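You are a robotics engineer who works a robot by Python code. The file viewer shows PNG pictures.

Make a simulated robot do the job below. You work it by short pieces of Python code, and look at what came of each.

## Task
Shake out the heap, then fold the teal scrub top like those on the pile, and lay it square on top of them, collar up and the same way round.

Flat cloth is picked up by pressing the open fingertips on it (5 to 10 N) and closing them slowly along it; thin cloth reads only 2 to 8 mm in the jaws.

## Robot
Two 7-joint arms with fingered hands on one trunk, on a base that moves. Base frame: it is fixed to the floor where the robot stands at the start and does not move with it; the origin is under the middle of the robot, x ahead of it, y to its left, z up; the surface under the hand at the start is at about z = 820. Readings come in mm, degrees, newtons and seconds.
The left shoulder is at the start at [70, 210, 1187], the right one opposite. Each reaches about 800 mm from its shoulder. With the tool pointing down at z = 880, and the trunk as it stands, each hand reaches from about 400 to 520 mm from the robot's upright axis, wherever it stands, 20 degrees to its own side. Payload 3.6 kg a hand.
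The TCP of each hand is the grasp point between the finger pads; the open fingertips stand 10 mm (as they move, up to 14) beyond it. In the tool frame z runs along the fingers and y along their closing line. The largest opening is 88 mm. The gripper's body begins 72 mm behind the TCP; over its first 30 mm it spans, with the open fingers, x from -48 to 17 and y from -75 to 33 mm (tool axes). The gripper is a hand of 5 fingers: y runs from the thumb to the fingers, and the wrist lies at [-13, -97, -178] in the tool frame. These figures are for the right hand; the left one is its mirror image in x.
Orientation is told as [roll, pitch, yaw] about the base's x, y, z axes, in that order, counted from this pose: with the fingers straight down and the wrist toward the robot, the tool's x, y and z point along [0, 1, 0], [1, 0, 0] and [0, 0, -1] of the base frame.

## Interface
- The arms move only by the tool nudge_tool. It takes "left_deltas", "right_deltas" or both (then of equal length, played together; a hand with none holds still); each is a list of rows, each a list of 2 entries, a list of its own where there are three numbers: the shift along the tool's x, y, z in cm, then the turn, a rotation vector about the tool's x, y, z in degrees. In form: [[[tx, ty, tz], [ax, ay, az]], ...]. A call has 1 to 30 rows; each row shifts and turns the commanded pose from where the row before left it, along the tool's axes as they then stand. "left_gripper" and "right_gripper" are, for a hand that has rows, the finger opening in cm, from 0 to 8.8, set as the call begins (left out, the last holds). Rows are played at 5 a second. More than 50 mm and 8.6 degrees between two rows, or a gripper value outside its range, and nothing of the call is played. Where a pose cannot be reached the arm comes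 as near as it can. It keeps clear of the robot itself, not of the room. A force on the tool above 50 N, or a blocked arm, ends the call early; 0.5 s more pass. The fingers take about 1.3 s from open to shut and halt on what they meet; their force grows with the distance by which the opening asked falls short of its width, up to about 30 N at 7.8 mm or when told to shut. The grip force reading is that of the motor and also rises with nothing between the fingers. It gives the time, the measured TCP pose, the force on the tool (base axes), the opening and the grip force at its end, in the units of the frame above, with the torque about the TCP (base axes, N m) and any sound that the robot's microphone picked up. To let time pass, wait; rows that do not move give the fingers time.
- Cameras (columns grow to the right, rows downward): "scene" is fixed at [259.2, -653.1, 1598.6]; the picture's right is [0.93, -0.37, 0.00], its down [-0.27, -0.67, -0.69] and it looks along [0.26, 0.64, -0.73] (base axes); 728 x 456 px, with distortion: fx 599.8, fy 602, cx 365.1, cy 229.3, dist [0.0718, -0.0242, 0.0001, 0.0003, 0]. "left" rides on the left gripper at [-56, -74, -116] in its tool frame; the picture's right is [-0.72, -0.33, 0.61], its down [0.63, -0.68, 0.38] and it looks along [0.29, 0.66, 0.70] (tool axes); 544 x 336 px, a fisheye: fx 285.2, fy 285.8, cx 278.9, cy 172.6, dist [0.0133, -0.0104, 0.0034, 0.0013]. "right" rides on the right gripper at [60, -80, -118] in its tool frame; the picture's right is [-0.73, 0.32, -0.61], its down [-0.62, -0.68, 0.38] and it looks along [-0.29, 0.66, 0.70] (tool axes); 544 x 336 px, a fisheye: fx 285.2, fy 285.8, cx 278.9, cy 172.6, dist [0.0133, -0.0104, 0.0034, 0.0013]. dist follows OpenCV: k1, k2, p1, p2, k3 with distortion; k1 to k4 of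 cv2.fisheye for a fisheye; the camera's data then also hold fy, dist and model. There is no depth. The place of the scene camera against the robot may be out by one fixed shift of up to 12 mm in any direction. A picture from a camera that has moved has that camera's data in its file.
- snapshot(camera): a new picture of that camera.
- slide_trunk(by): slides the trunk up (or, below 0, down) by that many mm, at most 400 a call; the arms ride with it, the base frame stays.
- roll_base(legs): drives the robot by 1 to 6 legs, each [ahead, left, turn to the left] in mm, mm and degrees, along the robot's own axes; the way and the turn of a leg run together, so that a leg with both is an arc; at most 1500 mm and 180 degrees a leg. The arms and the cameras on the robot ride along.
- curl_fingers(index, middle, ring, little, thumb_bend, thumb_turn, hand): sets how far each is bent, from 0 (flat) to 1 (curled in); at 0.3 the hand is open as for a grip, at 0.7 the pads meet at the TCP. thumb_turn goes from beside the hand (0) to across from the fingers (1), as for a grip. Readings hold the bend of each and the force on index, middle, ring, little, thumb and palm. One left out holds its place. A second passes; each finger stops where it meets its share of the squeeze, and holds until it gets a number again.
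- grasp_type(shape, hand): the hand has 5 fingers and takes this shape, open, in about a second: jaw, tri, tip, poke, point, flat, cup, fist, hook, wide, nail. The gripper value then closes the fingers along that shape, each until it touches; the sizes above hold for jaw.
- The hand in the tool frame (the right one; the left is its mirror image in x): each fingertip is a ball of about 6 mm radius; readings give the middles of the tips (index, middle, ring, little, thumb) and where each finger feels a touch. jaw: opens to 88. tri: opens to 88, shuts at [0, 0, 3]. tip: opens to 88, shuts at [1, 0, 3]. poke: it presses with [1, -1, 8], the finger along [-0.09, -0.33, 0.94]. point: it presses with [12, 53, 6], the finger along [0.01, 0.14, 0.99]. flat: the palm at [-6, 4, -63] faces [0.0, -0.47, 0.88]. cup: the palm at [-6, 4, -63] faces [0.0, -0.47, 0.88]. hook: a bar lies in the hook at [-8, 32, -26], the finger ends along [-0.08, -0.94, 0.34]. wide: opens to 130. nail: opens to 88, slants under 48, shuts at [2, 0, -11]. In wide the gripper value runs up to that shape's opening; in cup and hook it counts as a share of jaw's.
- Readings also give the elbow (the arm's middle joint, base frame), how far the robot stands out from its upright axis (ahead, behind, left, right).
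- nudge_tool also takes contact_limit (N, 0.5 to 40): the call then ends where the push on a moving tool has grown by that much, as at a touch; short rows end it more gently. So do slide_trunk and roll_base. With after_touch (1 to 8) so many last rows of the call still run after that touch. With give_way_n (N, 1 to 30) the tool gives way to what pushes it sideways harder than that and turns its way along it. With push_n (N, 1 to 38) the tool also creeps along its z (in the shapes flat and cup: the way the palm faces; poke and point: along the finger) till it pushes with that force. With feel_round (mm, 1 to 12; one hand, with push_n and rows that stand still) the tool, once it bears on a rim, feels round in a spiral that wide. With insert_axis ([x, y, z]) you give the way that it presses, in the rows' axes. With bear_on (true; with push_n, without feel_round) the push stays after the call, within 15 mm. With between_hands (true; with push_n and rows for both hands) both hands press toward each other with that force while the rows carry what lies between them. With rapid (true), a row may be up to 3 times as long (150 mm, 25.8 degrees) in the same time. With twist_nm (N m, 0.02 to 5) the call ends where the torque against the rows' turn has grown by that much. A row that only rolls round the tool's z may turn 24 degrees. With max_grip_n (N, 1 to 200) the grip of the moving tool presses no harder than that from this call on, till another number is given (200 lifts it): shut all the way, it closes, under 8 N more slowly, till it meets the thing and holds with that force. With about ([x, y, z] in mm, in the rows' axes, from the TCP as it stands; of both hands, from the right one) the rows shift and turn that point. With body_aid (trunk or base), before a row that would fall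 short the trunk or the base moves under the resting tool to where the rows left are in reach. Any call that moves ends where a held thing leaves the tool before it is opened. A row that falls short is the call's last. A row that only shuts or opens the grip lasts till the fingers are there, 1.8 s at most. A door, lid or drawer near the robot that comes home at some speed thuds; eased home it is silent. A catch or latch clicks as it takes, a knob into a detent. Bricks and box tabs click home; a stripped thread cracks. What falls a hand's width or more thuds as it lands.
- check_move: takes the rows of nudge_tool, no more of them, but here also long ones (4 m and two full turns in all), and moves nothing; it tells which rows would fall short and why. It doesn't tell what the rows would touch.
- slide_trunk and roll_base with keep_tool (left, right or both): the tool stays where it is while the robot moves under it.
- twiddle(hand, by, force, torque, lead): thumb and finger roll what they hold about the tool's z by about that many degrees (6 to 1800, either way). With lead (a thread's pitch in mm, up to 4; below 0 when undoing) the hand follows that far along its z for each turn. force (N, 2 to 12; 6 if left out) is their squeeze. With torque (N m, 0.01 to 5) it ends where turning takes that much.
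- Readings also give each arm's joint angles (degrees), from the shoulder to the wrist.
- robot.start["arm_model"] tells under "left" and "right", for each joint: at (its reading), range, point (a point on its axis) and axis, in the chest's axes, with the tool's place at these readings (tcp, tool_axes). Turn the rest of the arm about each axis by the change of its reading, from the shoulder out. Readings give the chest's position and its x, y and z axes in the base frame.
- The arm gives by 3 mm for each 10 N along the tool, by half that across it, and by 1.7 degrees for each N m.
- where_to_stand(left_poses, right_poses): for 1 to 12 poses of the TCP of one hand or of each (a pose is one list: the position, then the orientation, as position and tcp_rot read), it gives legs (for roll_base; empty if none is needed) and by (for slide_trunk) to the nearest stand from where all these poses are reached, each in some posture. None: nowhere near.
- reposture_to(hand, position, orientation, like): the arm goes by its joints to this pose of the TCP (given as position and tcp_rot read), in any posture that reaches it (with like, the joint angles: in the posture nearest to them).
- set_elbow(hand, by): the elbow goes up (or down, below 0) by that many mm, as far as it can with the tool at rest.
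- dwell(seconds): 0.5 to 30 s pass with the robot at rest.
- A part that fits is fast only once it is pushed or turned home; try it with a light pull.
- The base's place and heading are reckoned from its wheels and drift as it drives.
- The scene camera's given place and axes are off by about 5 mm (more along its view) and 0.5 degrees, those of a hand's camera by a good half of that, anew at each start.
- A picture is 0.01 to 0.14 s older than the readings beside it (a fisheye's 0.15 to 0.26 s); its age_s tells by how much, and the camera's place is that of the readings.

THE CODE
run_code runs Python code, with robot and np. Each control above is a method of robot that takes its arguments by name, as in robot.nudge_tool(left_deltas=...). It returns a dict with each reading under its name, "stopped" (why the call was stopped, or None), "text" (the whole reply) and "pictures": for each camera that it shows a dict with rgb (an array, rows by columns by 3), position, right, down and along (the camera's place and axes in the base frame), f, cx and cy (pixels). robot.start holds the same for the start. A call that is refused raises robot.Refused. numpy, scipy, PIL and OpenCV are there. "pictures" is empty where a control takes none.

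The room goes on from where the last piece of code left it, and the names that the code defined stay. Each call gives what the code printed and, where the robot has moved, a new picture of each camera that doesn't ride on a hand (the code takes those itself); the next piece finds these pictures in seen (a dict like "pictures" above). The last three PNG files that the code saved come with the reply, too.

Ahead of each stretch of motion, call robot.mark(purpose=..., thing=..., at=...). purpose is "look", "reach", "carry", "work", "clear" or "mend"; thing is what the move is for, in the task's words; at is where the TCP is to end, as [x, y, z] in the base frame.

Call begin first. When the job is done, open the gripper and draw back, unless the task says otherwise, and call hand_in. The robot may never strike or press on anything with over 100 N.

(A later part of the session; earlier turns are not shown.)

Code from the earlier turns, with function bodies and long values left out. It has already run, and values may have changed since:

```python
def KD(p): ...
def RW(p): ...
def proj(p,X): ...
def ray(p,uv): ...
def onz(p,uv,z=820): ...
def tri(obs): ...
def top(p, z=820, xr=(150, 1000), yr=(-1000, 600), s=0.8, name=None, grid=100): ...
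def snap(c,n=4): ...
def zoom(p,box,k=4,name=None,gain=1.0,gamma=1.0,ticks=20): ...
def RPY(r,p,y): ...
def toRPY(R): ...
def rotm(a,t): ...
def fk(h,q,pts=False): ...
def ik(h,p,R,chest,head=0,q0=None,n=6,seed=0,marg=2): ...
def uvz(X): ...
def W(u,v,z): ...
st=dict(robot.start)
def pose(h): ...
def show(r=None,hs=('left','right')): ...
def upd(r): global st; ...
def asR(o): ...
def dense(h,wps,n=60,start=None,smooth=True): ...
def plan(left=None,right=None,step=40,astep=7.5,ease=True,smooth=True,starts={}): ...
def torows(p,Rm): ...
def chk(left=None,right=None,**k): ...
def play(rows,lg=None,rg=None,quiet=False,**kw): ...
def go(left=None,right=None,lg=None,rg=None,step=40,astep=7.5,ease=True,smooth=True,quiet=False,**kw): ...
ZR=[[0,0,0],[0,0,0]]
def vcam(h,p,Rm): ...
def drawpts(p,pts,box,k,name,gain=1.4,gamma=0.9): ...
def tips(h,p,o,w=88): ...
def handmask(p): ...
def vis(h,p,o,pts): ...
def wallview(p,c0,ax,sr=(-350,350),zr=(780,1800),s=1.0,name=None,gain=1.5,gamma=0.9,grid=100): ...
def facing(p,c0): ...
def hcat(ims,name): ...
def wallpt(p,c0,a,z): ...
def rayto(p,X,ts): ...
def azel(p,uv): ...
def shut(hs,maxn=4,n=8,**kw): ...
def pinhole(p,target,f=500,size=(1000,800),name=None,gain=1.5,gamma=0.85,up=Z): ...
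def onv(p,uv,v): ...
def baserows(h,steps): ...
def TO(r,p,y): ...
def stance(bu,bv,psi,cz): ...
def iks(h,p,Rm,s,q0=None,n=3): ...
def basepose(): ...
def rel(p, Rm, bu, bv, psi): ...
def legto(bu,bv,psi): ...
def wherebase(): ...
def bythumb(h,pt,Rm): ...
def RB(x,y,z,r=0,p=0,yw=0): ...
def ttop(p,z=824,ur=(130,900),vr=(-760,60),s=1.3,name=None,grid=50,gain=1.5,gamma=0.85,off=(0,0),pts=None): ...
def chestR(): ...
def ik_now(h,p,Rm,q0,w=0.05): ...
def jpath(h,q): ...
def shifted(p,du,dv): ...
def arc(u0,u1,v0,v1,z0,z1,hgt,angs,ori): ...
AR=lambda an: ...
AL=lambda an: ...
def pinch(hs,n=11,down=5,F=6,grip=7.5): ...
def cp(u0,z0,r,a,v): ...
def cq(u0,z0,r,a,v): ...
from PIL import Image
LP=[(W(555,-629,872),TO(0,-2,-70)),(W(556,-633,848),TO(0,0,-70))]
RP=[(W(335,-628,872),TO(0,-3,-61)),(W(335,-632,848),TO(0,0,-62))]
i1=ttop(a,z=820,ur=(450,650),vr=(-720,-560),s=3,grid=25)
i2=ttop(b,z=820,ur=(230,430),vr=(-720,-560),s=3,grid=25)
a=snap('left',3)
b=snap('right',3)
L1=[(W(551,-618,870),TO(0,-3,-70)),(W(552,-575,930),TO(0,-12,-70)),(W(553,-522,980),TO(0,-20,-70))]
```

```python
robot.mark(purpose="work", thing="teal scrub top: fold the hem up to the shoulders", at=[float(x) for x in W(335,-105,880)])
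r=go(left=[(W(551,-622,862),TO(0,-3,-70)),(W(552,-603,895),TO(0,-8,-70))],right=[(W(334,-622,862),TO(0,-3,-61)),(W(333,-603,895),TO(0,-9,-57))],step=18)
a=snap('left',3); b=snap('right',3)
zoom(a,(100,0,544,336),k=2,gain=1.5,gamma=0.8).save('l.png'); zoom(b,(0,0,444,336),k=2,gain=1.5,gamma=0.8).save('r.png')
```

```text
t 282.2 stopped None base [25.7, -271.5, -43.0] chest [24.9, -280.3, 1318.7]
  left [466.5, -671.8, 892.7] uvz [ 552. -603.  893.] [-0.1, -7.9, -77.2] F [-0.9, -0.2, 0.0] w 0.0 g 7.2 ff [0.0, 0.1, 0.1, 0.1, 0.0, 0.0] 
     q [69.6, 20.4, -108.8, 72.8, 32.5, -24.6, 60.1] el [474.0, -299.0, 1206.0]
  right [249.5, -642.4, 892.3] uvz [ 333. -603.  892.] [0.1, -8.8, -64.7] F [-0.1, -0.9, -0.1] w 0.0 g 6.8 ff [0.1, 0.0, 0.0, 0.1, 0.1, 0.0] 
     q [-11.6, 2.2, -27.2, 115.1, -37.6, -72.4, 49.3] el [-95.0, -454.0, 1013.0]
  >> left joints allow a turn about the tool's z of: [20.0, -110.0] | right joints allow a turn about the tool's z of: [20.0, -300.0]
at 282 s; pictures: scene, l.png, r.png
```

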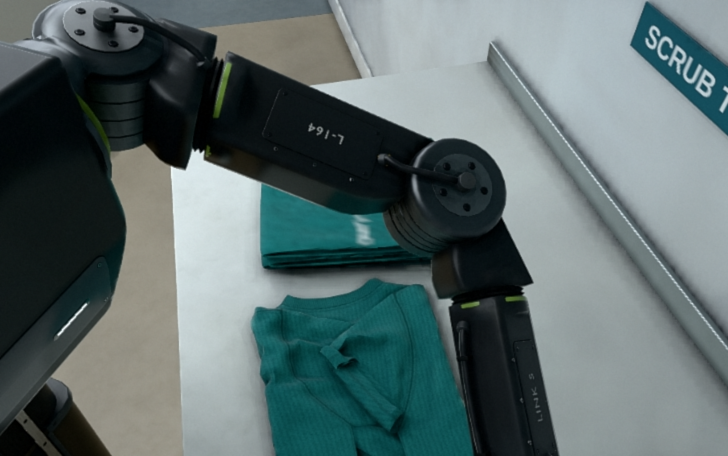

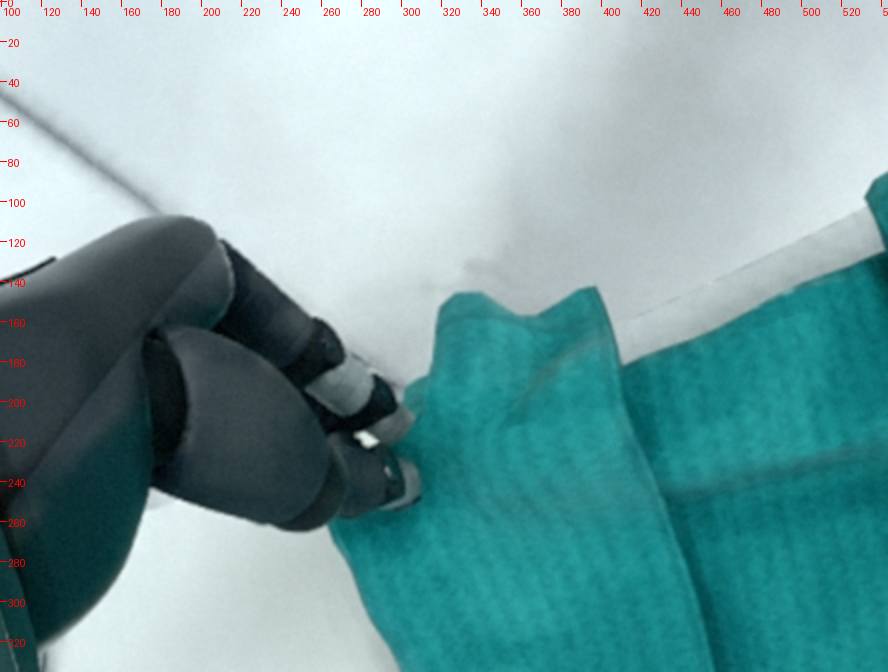

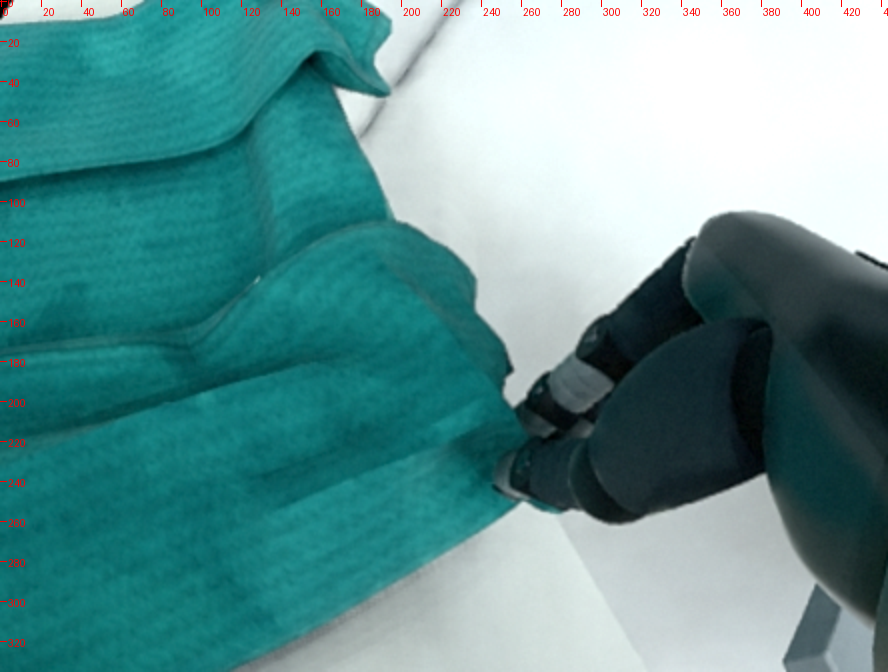

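```python
L1=[(W(558,-568,940),TO(0,-14,-72)),(W(564,-522,980),TO(0,-20,-74))]
R1=[(W(328,-568,940),TO(0,-16,-52)),(W(324,-522,980),TO(0,-22,-46))]
chk(left=L1,right=R1,step=24)
r=go(left=L1,right=R1,step=24)
a=snap('left',3); b=snap('right',3)
zoom(a,(100,0,544,336),k=2,gain=1.5,gamma=0.8).save('l.png'); zoom(b,(0,0,444,336),k=2,gain=1.5,gamma=0.8).save('r.png')
```

```text
7 rows: every row is in reach
left fingertips at the last pose, as now bent (base frame): [[483.0, -597.0, 977.0], [499.0, -595.0, 977.0], [511.0, -588.0, 980.0], [523.0, -585.0, 990.0], [488.0, -584.0, 973.0]]
right fingertips at the last pose, as now bent (base frame): [[257.0, -561.0, 977.0], [247.0, -570.0, 977.0], [231.0, -572.0, 979.0], [220.0, -578.0, 989.0], [247.0, -553.0, 972.0]]
t 284.5 stopped None base [25.7, -271.5, -43.0] chest [25.0, -279.3, 1319.1]
  left [489.1, -592.2, 979.7] uvz [ 564. -521.  980.] [-0.1, -20.2, -82.0] F [-1.9, 0.2, -0.8] w 0.0 g 7.2 ff [0.1, 0.0, 0.0, 0.0, 0.0, 0.0] 
     q [67.6, 46.0, -98.5, 100.7, 16.9, -22.0, 61.5] el [511.0, -170.0, 1226.0]
  right [251.3, -559.7, 980.2] uvz [ 324. -521.  980.] [0.0, -22.0, -54.0] F [0.4, -1.6, 0.2] w 0.0 g 7.4 ff [0.0, 0.0, 0.0, 0.0, 0.0, 0.1] 
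     q [-19.9, 3.9, -43.8, 130.4, -55.2, -71.4, 47.6] el [-132.0, -423.0, 1023.0]
  >> left joints allow a turn about the tool's z of: [310.0, -70.0] | right joints allow a turn about the tool's z of: [20.0, -290.0]
at 285 s; pictures: scene, l.png, r.png
```

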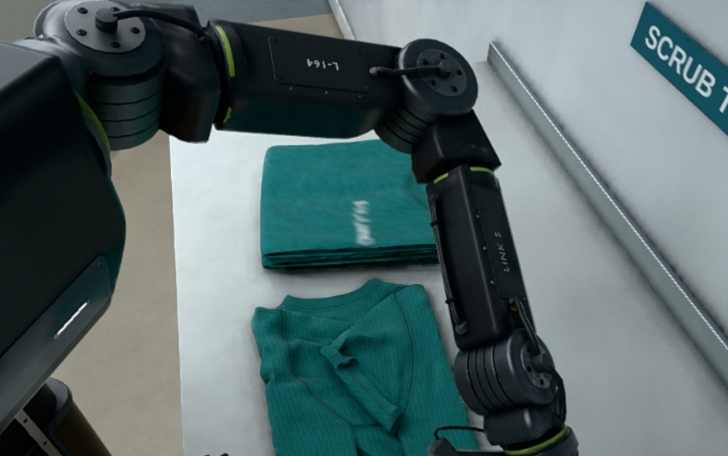

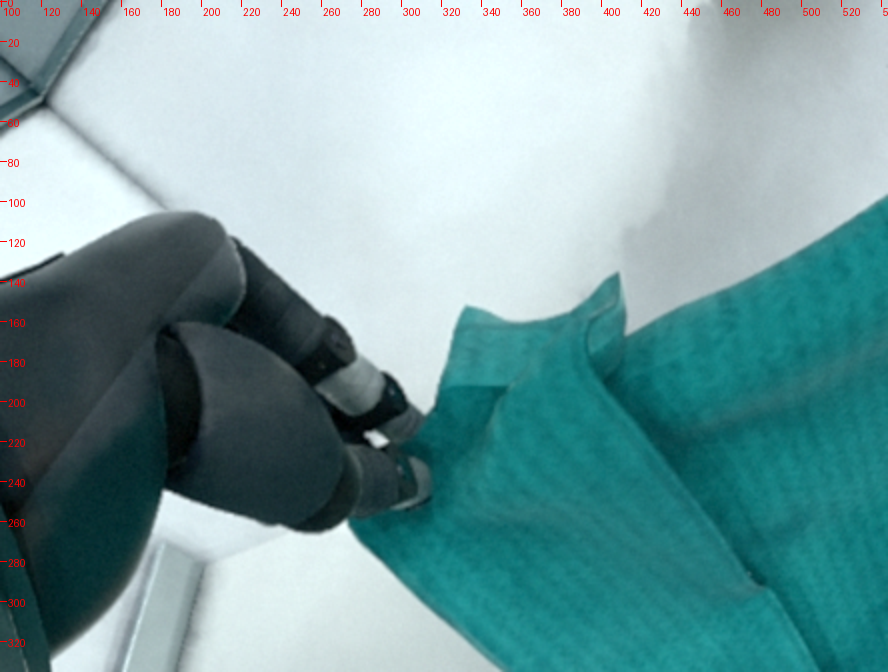

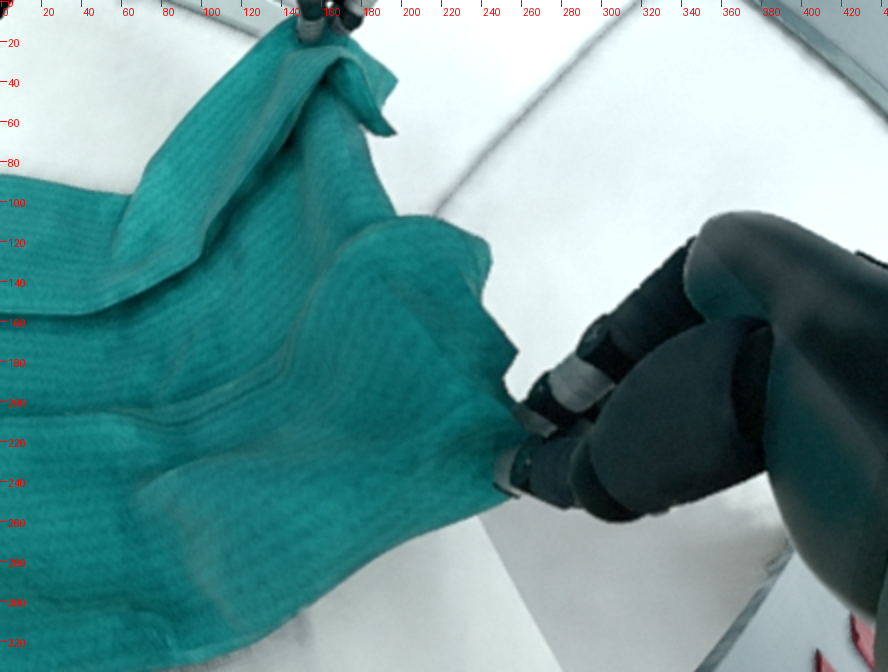

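```python
s0=stance(62,-45,-35.3,1319)
print(iks('left',*pose('left'),s0,q0=np.array(st['left_joint angles'])));print(iks('right',*pose('right'),s0,q0=np.array(st['right_joint angles'])))
leg=legto(62,-48,-35.3); print(leg)
r=robot.roll_base(legs=[leg],keep_tool='both'); upd(r); show(); print(wherebase())
a=snap('left',3); b=snap('right',3)
hcat([zoom(a,(0,0,544,336),k=1,gain=1.4,gamma=0.8,ticks=50),zoom(b,(0,0,544,336),k=1,gain=1.4,gamma=0.8,ticks=50)],'hands.png')
```

```text
e0 q[64, -2, -80, 38, 60, -20, 6] el[443, -105, 1192] wr[575, 7, -206]
e0 q[-5, 25, -14, 122, -11, -61, 40] el[-71, -357, 1037] wr[333, -220, -210]
[-125.6, 177.7, 0.0]
t 289.9 stopped None base [53.5, -59.3, -43.0] chest [53.3, -65.4, 1318.8]
  left [489.1, -593.6, 979.5] uvz [ 564. -523.  980.] [0.0, -20.2, -82.1] F [-1.7, 0.3, -0.9] w 0.0 g 7.1 ff [0.0, 0.0, 0.1, 0.1, 0.0, 0.0] 
     q [79.3, -0.7, -119.6, 45.7, 51.1, -7.2, 55.7] el [445.0, -179.0, 1248.0]
  right [250.1, -560.3, 979.4] uvz [ 323. -522.  979.] [0.1, -21.9, -54.1] F [0.1, -0.7, 0.6] w 0.0 g 7.4 ff [0.1, 0.1, 0.0, 0.1, 0.1, 0.0] 
     q [-6.2, 23.7, -14.5, 124.5, -13.5, -62.5, 40.2] el [-121.0, -348.0, 1034.0]
([61.0, -52.0], -35.3)
at 290 s; pictures: scene, hands.png
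```

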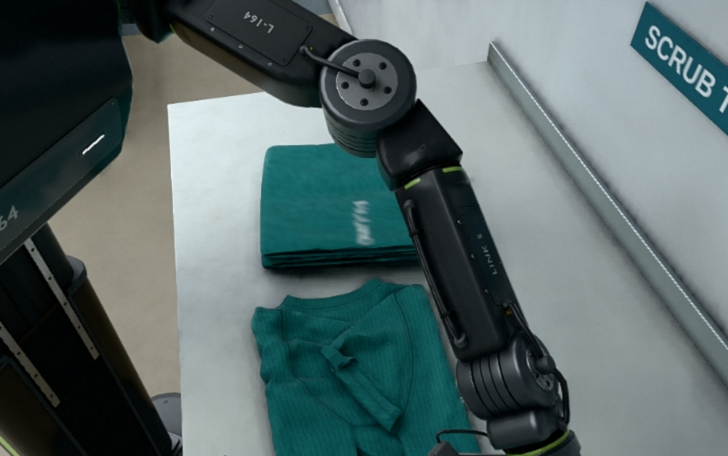

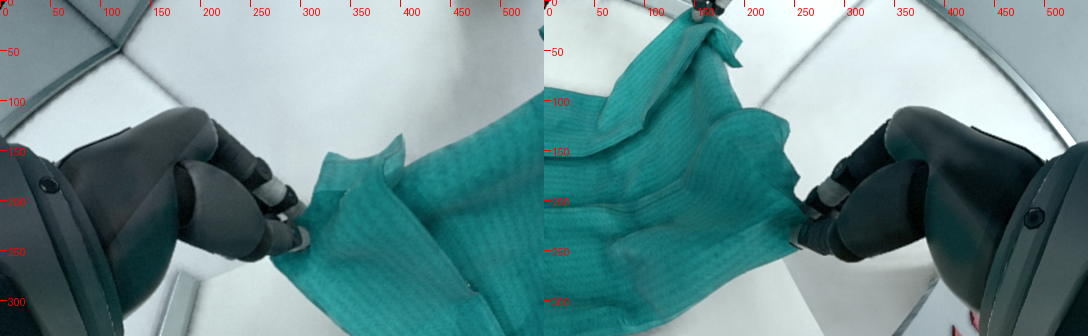

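```python
leg=legto(62,232,-35.3); print(leg)
r=robot.roll_base(legs=[leg]); upd(r); show(); print(wherebase())
s=snap('scene',4); a=snap('left',3); b=snap('right',3)
hcat([zoom(a,(0,0,544,336),k=1,gain=1.4,gamma=0.8,ticks=50),zoom(b,(0,0,544,336),k=1,gain=1.4,gamma=0.8,ticks=50)],'hands.png')
zoom(s,(200,180,560,456),k=3,name='z.png',gain=1.5,gamma=0.85)
for h in ('left','right'):
    p,Rm=pose(h); print(h,np.round(proj(s,p)))
```

```text
[-163.0, 232.1, 0.0]
t 292.4 stopped None base [89.4, 219.4, -43.0] chest [90.8, 219.6, 1318.8]
  left [525.8, -309.6, 980.0] uvz [ 563. -236.  980.] [0.0, -20.2, -82.1] F [-1.6, -0.3, -0.8] w 0.0 g 7.3 ff [0.1, 0.1, 0.0, 0.0, 0.0, 0.1] 
     q [79.2, -0.6, -119.5, 45.8, 51.0, -7.2, 55.7] el [482.0, 103.0, 1248.0]
  right [286.5, -275.8, 980.0] uvz [ 321. -235.  980.] [0.1, -22.0, -54.1] F [-0.3, -1.3, -0.2] w 0.0 g 7.4 ff [0.0, 0.1, 0.1, 0.0, 0.1, 0.0] 
     q [-6.2, 23.7, -14.5, 124.5, -13.5, -62.6, 40.2] el [-85.0, -64.0, 1034.0]
([59.0, 229.0], -35.3)
left [[463. 330.]]
right [[266. 372.]]
at 293 s; pictures: scene, hands.png, z.png
```

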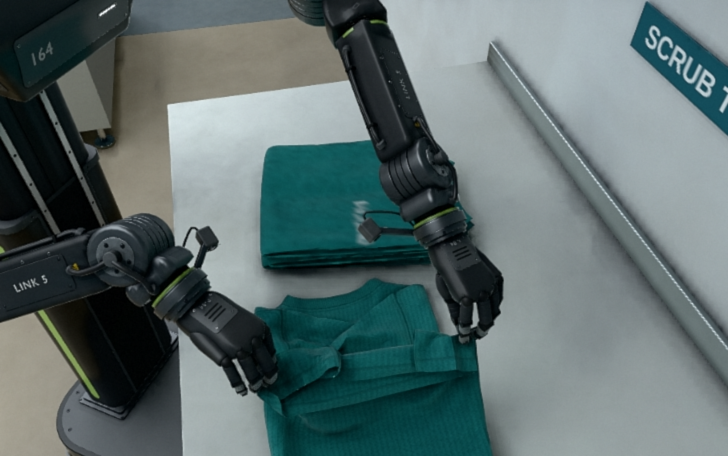

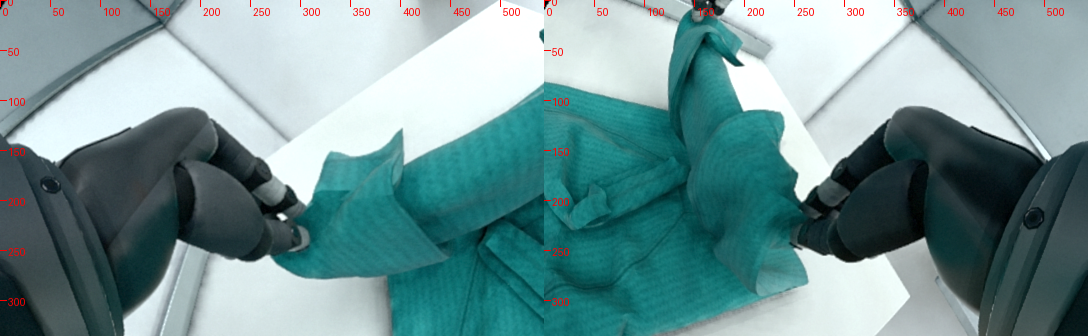

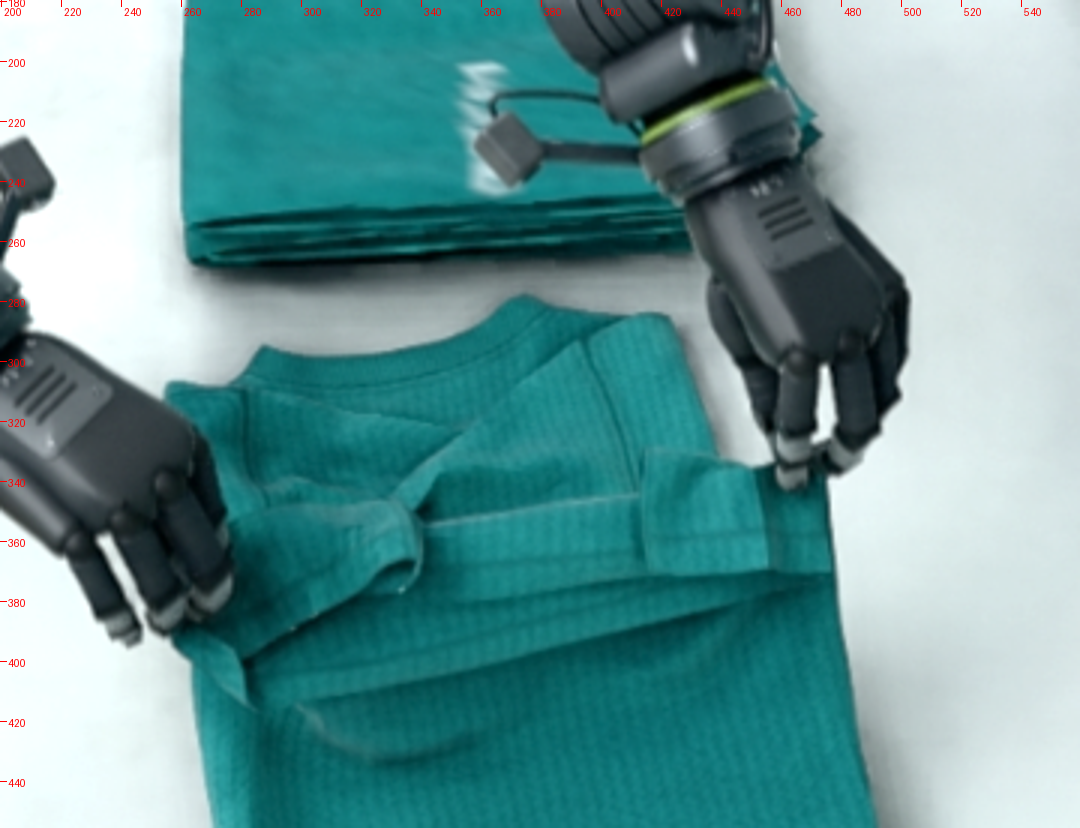

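```python
def tipsW(h):
    p,Rm=pose(h); return [p+Rm@np.array(t) for t in st[h+'_fingertips']]
s=snap('scene',6)
drawpts(s,tipsW('left'),(430,290,520,360),8,'a.png')
drawpts(s,tipsW('right'),(210,340,300,410),8,'b.png')
hcat([Image.open('a.png'),Image.open('b.png')],'z.png')
import os; os.remove('a.png'); os.remove('b.png')
i1=ttop(a,z=830,ur=(250,700),vr=(-480,-130),s=1.6,grid=25)
i2=ttop(b,z=830,ur=(250,700),vr=(-480,0),s=1.6,grid=25)
hcat([i1,i2],'top.png')
print([np.round(proj(s,x),1).tolist() for x in tipsW('left')]);print([np.round(proj(s,x),1).tolist() for x in tipsW('right')])
```

```text
[[[461.6, 335.7]], [[471.4, 330.4]], [[478.4, 321.5]], [[486.6, 311.6]], [[460.1, 327.6]]]
[[[272.1, 371.8]], [[264.4, 380.7]], [[251.3, 387.4]], [[241.8, 391.0]], [[262.6, 371.5]]]
at 293 s; pictures: z.png, top.png
```

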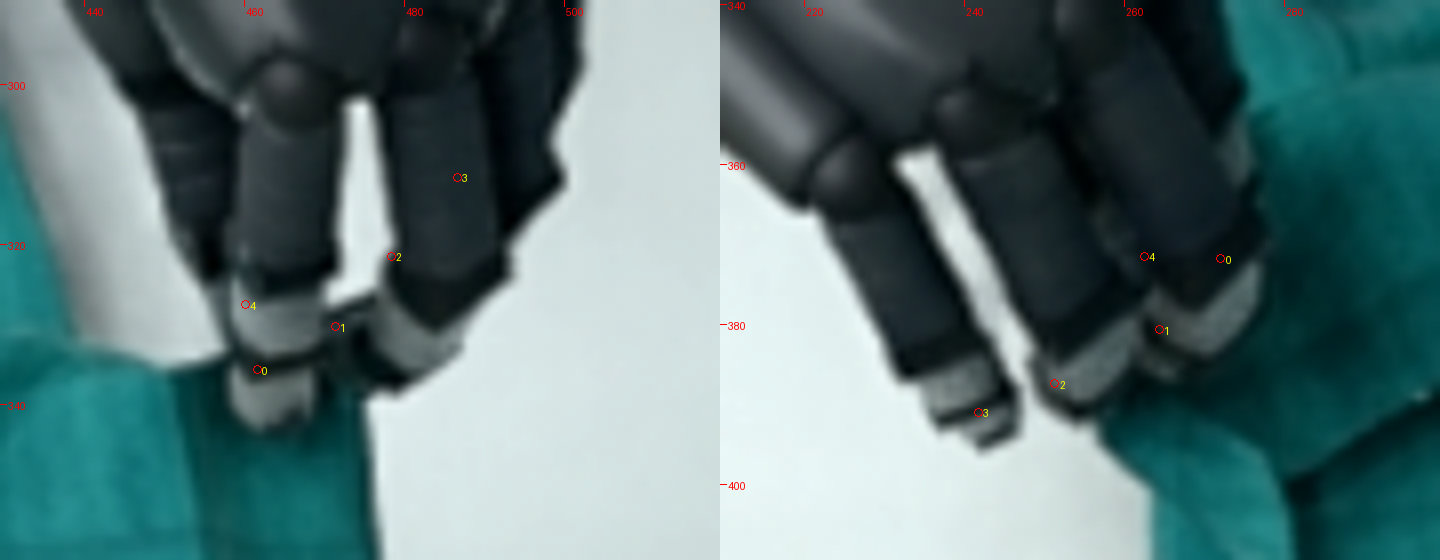

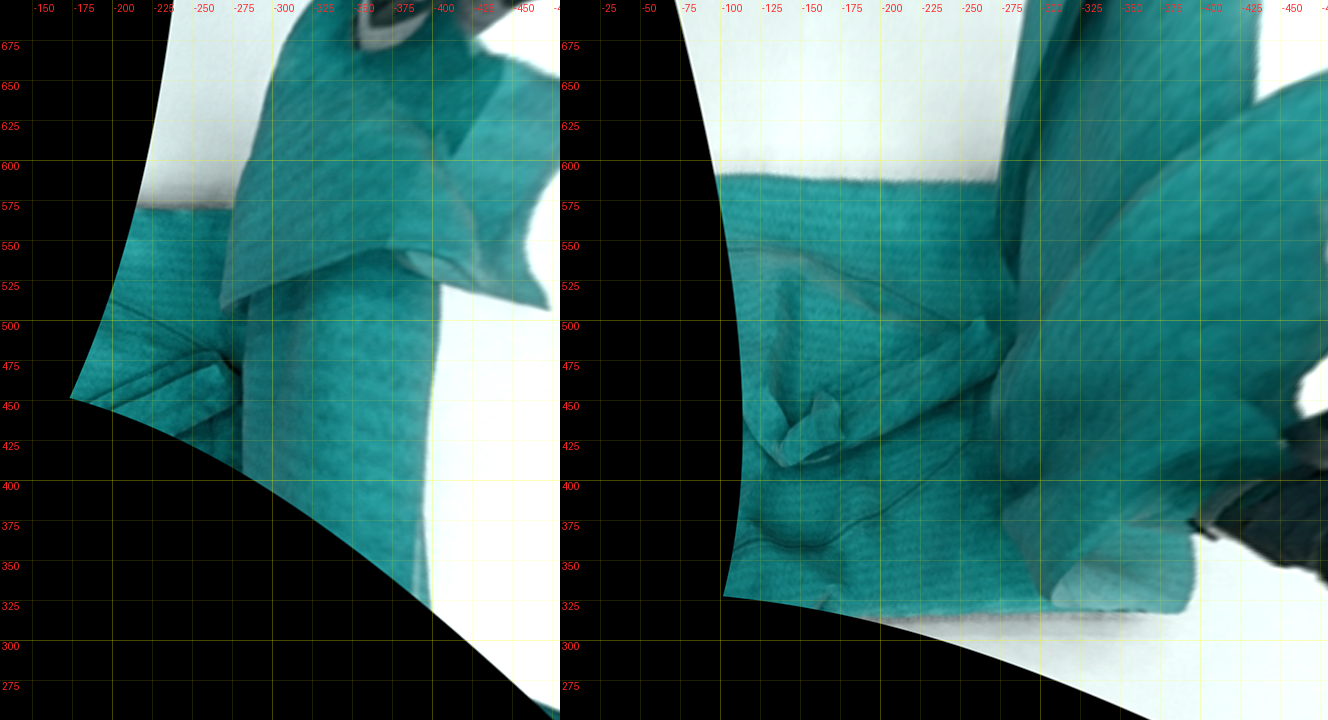

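```python
L1=[(W(564,-185,952),TO(0,-19,-78)),(W(565,-138,917),TO(0,-16,-82)),(W(565,-104,882),TO(0,-12,-85))]
R1=[(W(321,-185,952),TO(0,-21,-51)),(W(320,-138,917),TO(0,-18,-57)),(W(320,-102,882),TO(0,-14,-62))]
o=chk(left=L1,right=R1,step=20)
```

```text
10 rows: every row is in reach
left fingertips at the last pose, as now bent (base frame): [[539.0, -182.0, 879.0], [555.0, -182.0, 879.0], [569.0, -178.0, 882.0], [581.0, -179.0, 892.0], [547.0, -170.0, 876.0]]
right fingertips at the last pose, as now bent (base frame): [[310.0, -146.0, 878.0], [297.0, -152.0, 879.0], [282.0, -150.0, 881.0], [269.0, -154.0, 891.0], [302.0, -135.0, 875.0]]
at 293 s; pictures: scene
```

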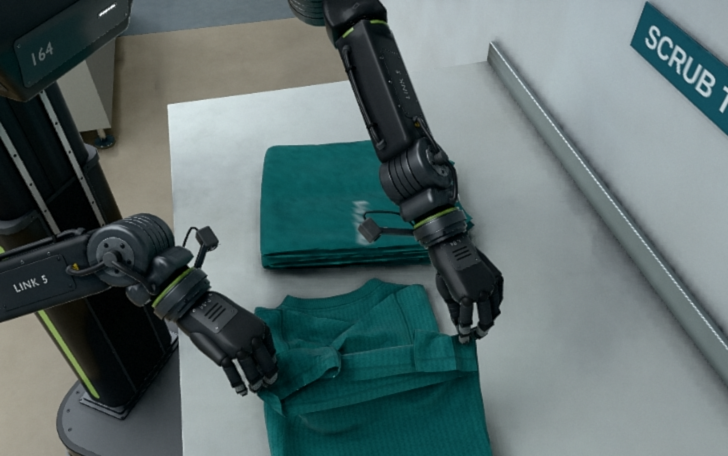

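```python
r=go(left=L1,right=R1,step=20)
s=snap('scene',6); a=snap('left',3); b=snap('right',3)
zoom(s,(200,200,560,456),k=3,name='z.png',gain=1.5,gamma=0.85)
hcat([zoom(a,(0,0,544,336),k=1,gain=1.4,gamma=0.8,ticks=50),zoom(b,(0,0,544,336),k=1,gain=1.4,gamma=0.8,ticks=50)],'hands.png')
```

```text
t 295.3 stopped None base [89.4, 219.4, -43.0] chest [91.2, 219.6, 1318.7]
  left [545.8, -178.7, 882.2] uvz [ 565. -104.  882.] [-0.1, -12.0, -92.9] F [-1.8, -0.6, 0.5] w 0.0 g 7.1 ff [0.1, 0.0, 0.0, 0.0, 0.1, 0.0] 
     q [76.5, 14.9, -128.2, 60.8, 44.0, 2.8, 53.3] el [534.0, 172.0, 1231.0]
  right [304.1, -144.1, 882.1] uvz [ 321. -102.  882.] [-0.2, -14.0, -69.8] F [0.3, -1.6, -0.3] w 0.0 g 7.6 ff [0.1, 0.1, 0.0, 0.0, 0.0, 0.1] 
     q [-13.6, 3.4, -29.8, 112.6, -47.1, -70.8, 60.1] el [-41.0, 50.0, 1014.0]
  >> left joints allow a turn about the tool's z of: [40.0, -130.0] | right joints allow a turn about the tool's z of: [20.0, -300.0]
at 296 s; pictures: scene, z.png, hands.png
```

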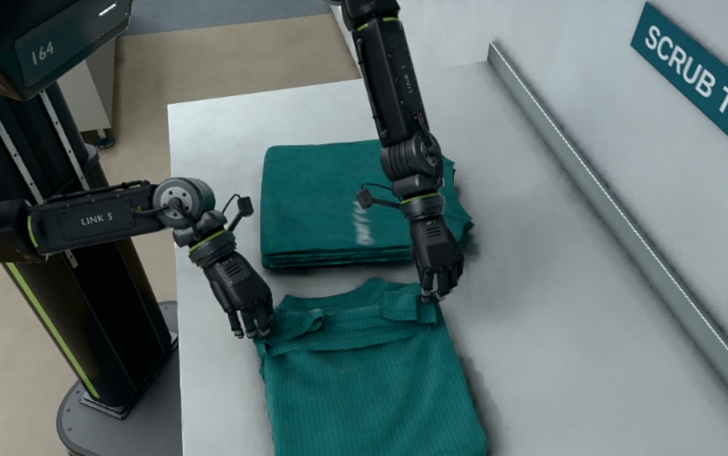

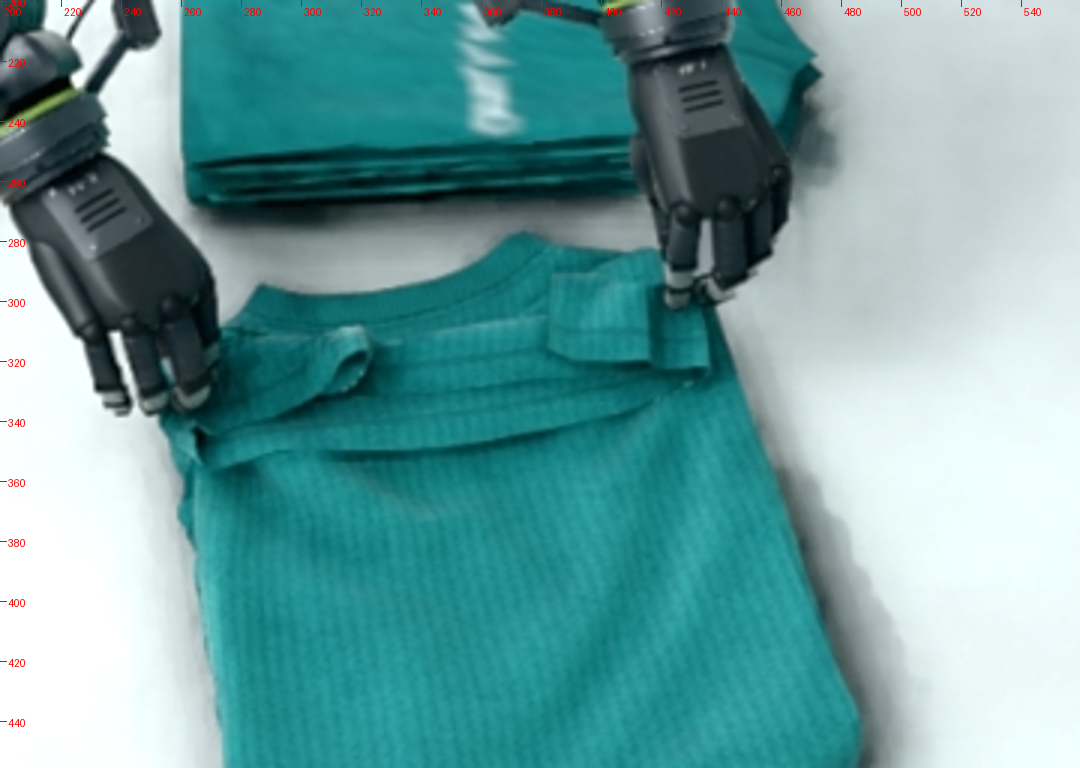

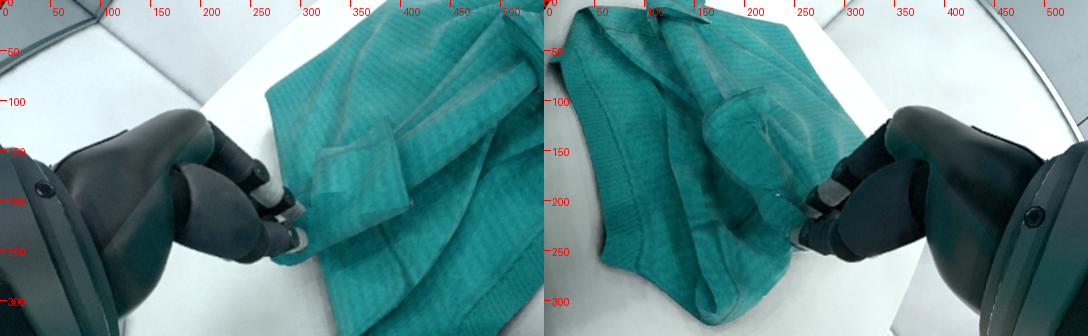

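```python
ss=shifted(s,0,-7)
ttop(ss,z=860,ur=(250,650),vr=(-420,30),s=2.2,name='top.png',grid=25)
i1=ttop(a,z=845,ur=(250,650),vr=(-430,-50),s=1.5,grid=25)
i2=ttop(b,z=845,ur=(250,650),vr=(-430,0),s=1.5,grid=25)
hcat([i1,i2],'top2.png')
for nm,o in [('fold far corner',[(ss,(486,443)),(a,(266,93))]),('fold far corner R',[(ss,(486,443)),(b,(236,25))]),('far tab corner',[(ss,(382,292)),(a,(410,204))]),('far tab corner2',[(ss,(384,316)),(a,(390,117))]),('near collar tip',[(ss,(287,294)),(b,(59,262))]),('far collar tip',[(ss,(374,277)),(b,(42,8))])]:
    t=tri(o); print(nm,np.round(uvz(t[0])),np.round(t[1],1))
```

```text
fold far corner [ 572. -334.  856.] [1.2 1.2]
fold far corner R [ 582. -327.  851.] [7.8 7.8]
far tab corner [503. -82. 870.] [2.1 2.1]
far tab corner2 [ 490. -131.  878.] [5.5 5.5]
near collar tip [366. -12. 819.] [0.3 0.3]
far collar tip [509. -36. 864.] [10.2 10.2]
at 296 s; pictures: top.png, top2.png
```

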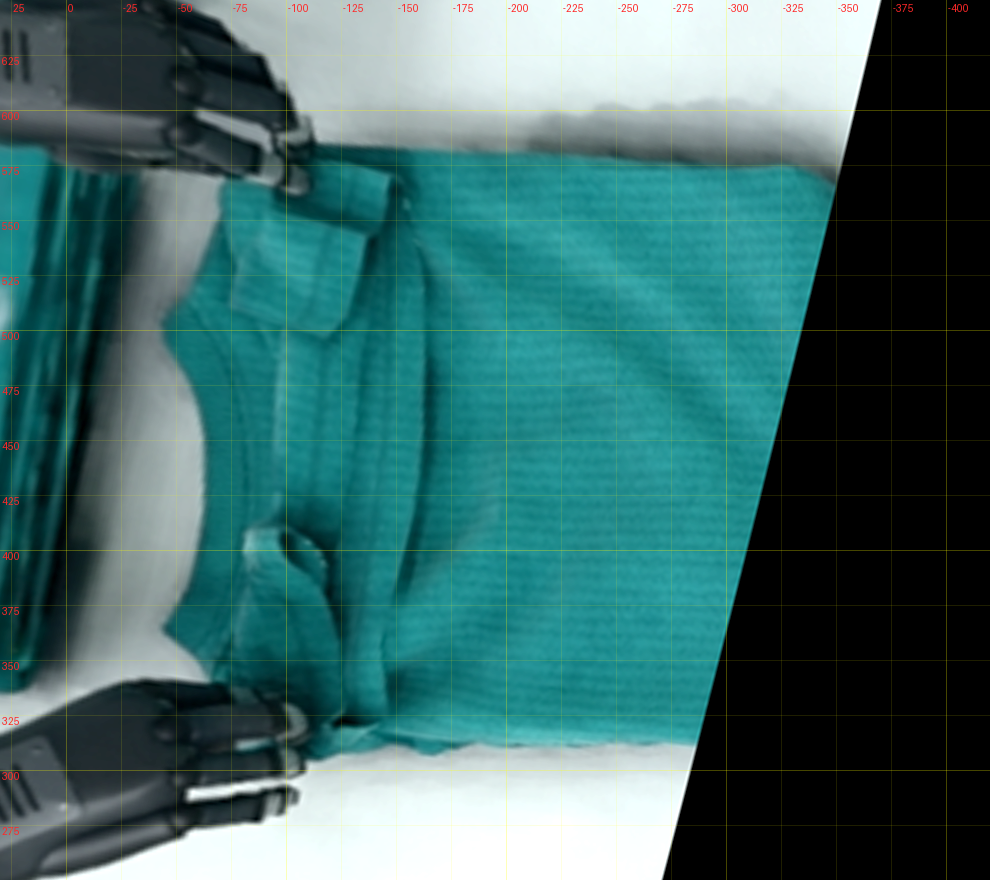

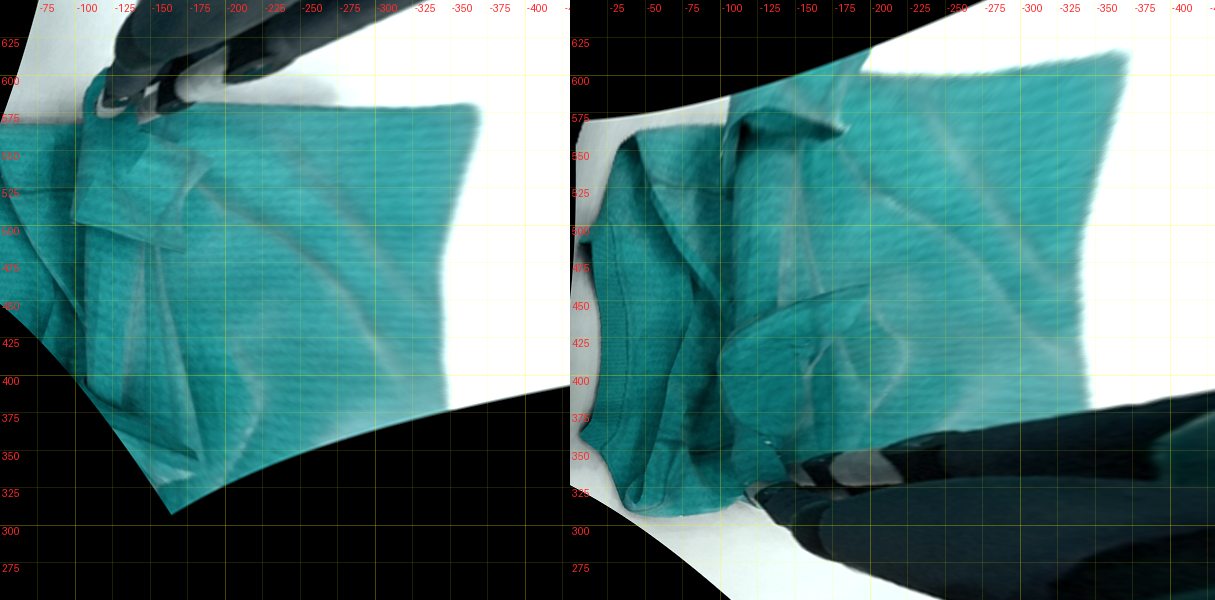

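```python
robot.mark(purpose="clear", thing="teal scrub top: let go of the hem", at=[float(x) for x in W(560,-100,915)])
r=play({'left':[ZR]*3,'right':[ZR]*3},lg=3.6,rg=3.6,quiet=True)
r=go(left=[(W(564,-98,915),TO(0,-13,-85))],right=[(W(322,-97,915),TO(0,-17,-62))],step=15)
s=snap('scene',6); a=snap('left',3); b=snap('right',3)
zoom(s,(220,240,500,420),k=4,name='z.png',gain=1.6,gamma=0.85)
zoom(a,(220,40,544,336),k=3,gain=1.4,gamma=0.85).save('l.png'); zoom(b,(0,0,340,336),k=3,gain=1.7,gamma=0.85).save('r.png')
```

```text
t 298.5 stopped None base [89.4, 219.4, -43.0] chest [91.2, 219.8, 1318.7]
  left [545.3, -172.6, 914.8] uvz [564. -98. 915.] [0.1, -13.1, -92.5] F [-1.6, -0.3, -0.3] w 34.8 g 0.0 ff [0.0, 0.0, 0.0, 0.0, 0.0, 0.0] 
     q [79.1, 20.5, -123.4, 70.0, 42.4, -2.3, 51.5] el [551.0, 194.0, 1247.0]
  right [306.4, -139.3, 914.4] uvz [322. -97. 914.] [0.2, -17.0, -69.8] F [-0.2, -0.3, -0.6] w 36.0 g 0.1 ff [0.1, 0.1, 0.0, 0.0, 0.0, 0.0] 
     q [-14.3, 2.6, -31.5, 117.6, -50.3, -72.9, 58.2] el [-41.0, 56.0, 1015.0]
  >> left joints allow a turn about the tool's z of: [50.0, -140.0] | right joints allow a turn about the tool's z of: [20.0, -300.0]
at 298 s; pictures: scene, z.png, l.png, r.png
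```

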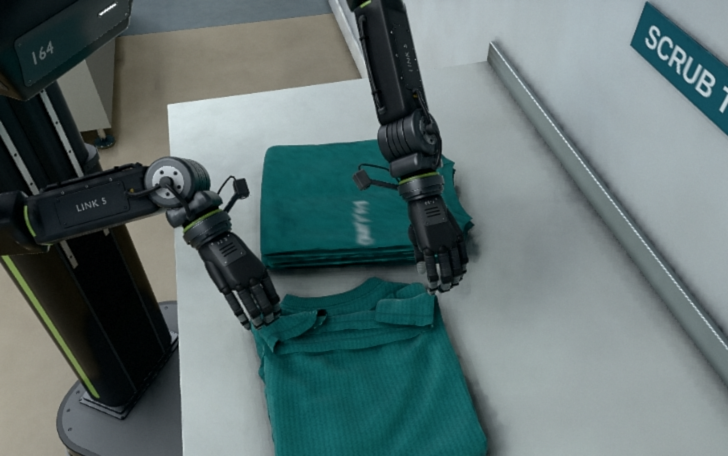

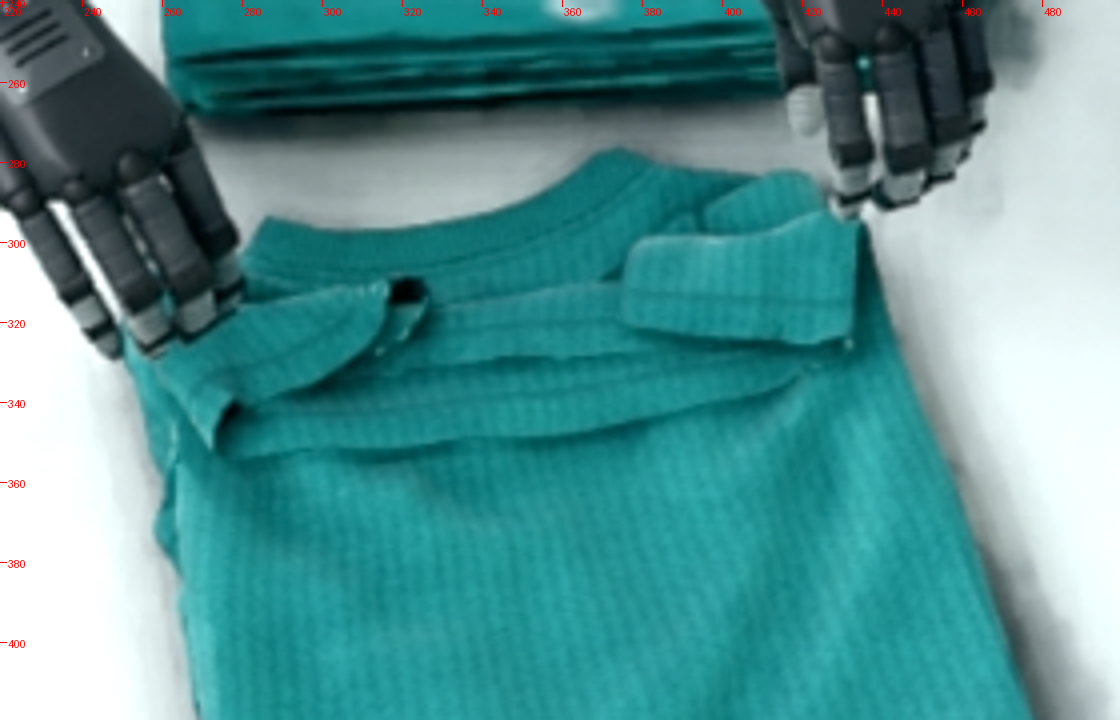

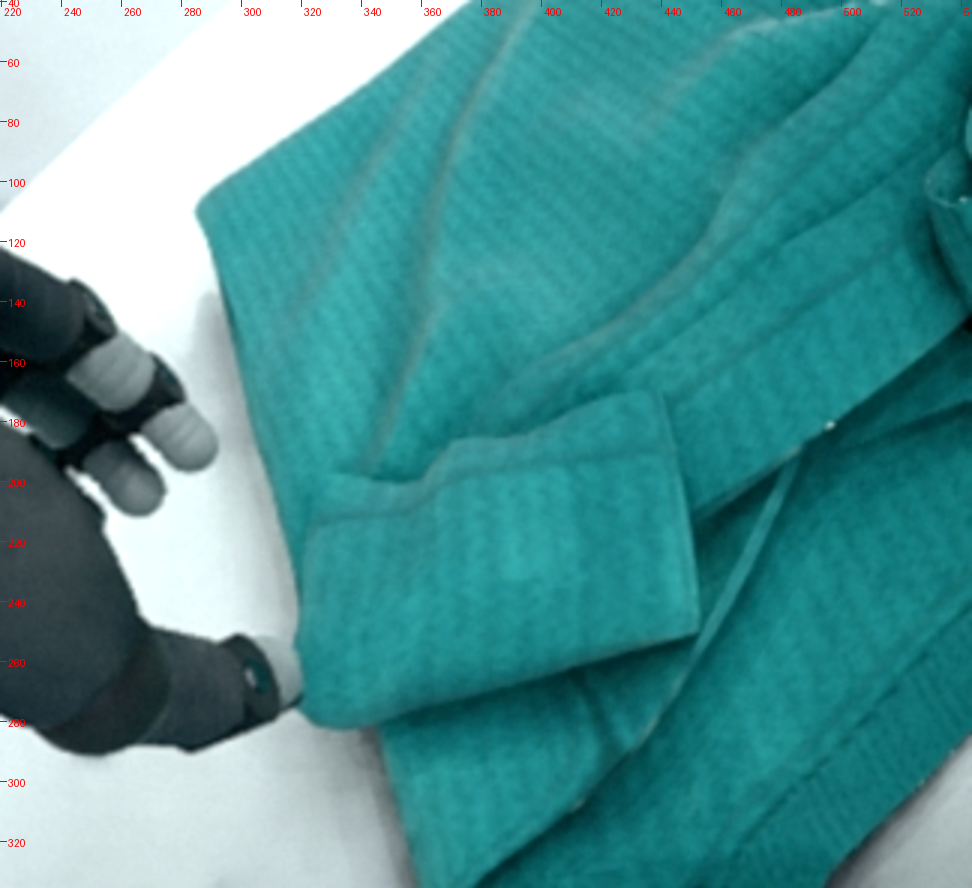

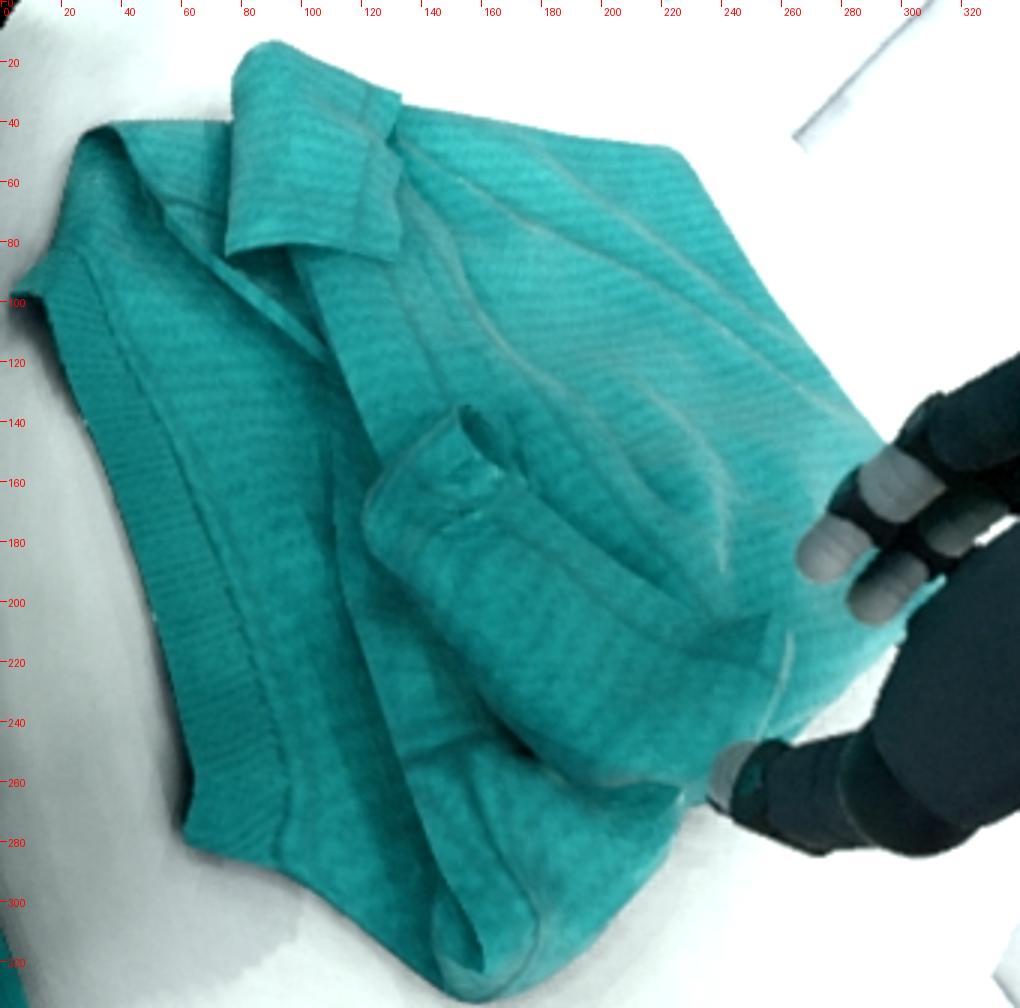

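```python
ss=shifted(s,0,-7)
for nm,o in [('far tab ridge',[(a,(452,250)),(b,(75,84))]),('far tab hem in',[(a,(440,170)),(b,(132,87))]),('far tab hem out',[(a,(331,197)),(b,(133,31))]),('fold corner',[(a,(286,109)),(b,(224,49))]),
  ('far tab ridge s',[(ss,(376,300)),(a,(452,250))]),('far tab hem in s',[(ss,(376,320)),(a,(440,170))]),('far tab hem in s b',[(ss,(376,320)),(b,(132,87))]),('far hem out s',[(ss,(432,325)),(a,(331,197))]),('near tab out',[(ss,(273,352)),(b,(256,204))]),('near tab in',[(ss,(317,310)),(b,(152,136))]),
  ('near collar tip',[(ss,(287,294)),(b,(62,280))]),('far collar tip',[(ss,(374,277)),(b,(3,98))]),('far shoulder',[(ss,(416,283)),(b,(30,43))])]:
    t=tri(o); print(nm,np.round(uvz(t[0])),np.round(t[1],1))
for px in [(290,352),(320,351),(350,348),(380,343),(410,335)]:
    print(px,[(z,np.round(uvz(onz(ss,px,z)[0] if np.ndim(onz(ss,px,z))>1 else onz(ss,px,z))[:2]).tolist(),np.round(proj(b,onz(ss,px,z))).tolist(),np.round(proj(a,onz(ss,px,z))).tolist()) for z in (850,860,870)])
```

```text
far tab ridge [495. -66. 855.] [1.2 1.2]
far tab hem in [ 476. -107.  869.] [0.9 0.9]
far tab hem out [ 544. -130.  882.] [1. 1.]
fold corner [ 561. -295.  875.] [0.4 0.4]
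far tab ridge s [497. -74. 840.] [1.7 1.7]
far tab hem in s [ 480. -119.  856.] [6. 6.]
far tab hem in s b [ 488. -119.  856.] [1.9 1.9]
far hem out s [ 558. -153.  861.] [5. 5.]
near tab out [ 338. -149.  876.] [7.5 7.5]
near tab in [410. -92. 877.] [7.7 7.7]
near collar tip [366. -12. 820.] [0.2 0.2]
far collar tip [514. -12. 823.] [3.5 3.5]
far shoulder [576. -44. 831.] [5.5 5.5]
(290, 352) [(850, [353.0, -140.0], [[224.0, 215.0]], [[539.0, 65.0]]), (860, [353.0, -146.0], [[236.0, 207.0]], [[531.0, 51.0]]), (870, [353.0, -152.0], [[248.0, 198.0]], [[523.0, 38.0]])]
(320, 351) [(850, [396.0, -149.0], [[203.0, 171.0]], [[498.0, 88.0]]), (860, [395.0, -155.0], [[215.0, 163.0]], [[490.0, 75.0]]), (870, [394.0, -161.0], [[226.0, 156.0]], [[482.0, 61.0]])]
(350, 348) [(850, [439.0, -154.0], [[183.0, 132.0]], [[454.0, 117.0]]), (860, [437.0, -160.0], [[194.0, 125.0]], [[447.0, 103.0]]), (870, [436.0, -167.0], [[206.0, 119.0]], [[439.0, 89.0]])]
(380, 343) [(850, [483.0, -157.0], [[164.0, 97.0]], [[408.0, 149.0]]), (860, [481.0, -163.0], [[175.0, 92.0]], [[401.0, 135.0]]), (870, [479.0, -169.0], [[185.0, 86.0]], [[394.0, 121.0]])]
(410, 335) [(850, [529.0, -154.0], [[144.0, 67.0]], [[361.0, 185.0]]), (860, [527.0, -160.0], [[154.0, 61.0]], [[355.0, 172.0]]), (870, [524.0, -167.0], [[164.0, 56.0]], [[348.0, 158.0]])]
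at 298 s; pictures: none, as the robot has not moved
```

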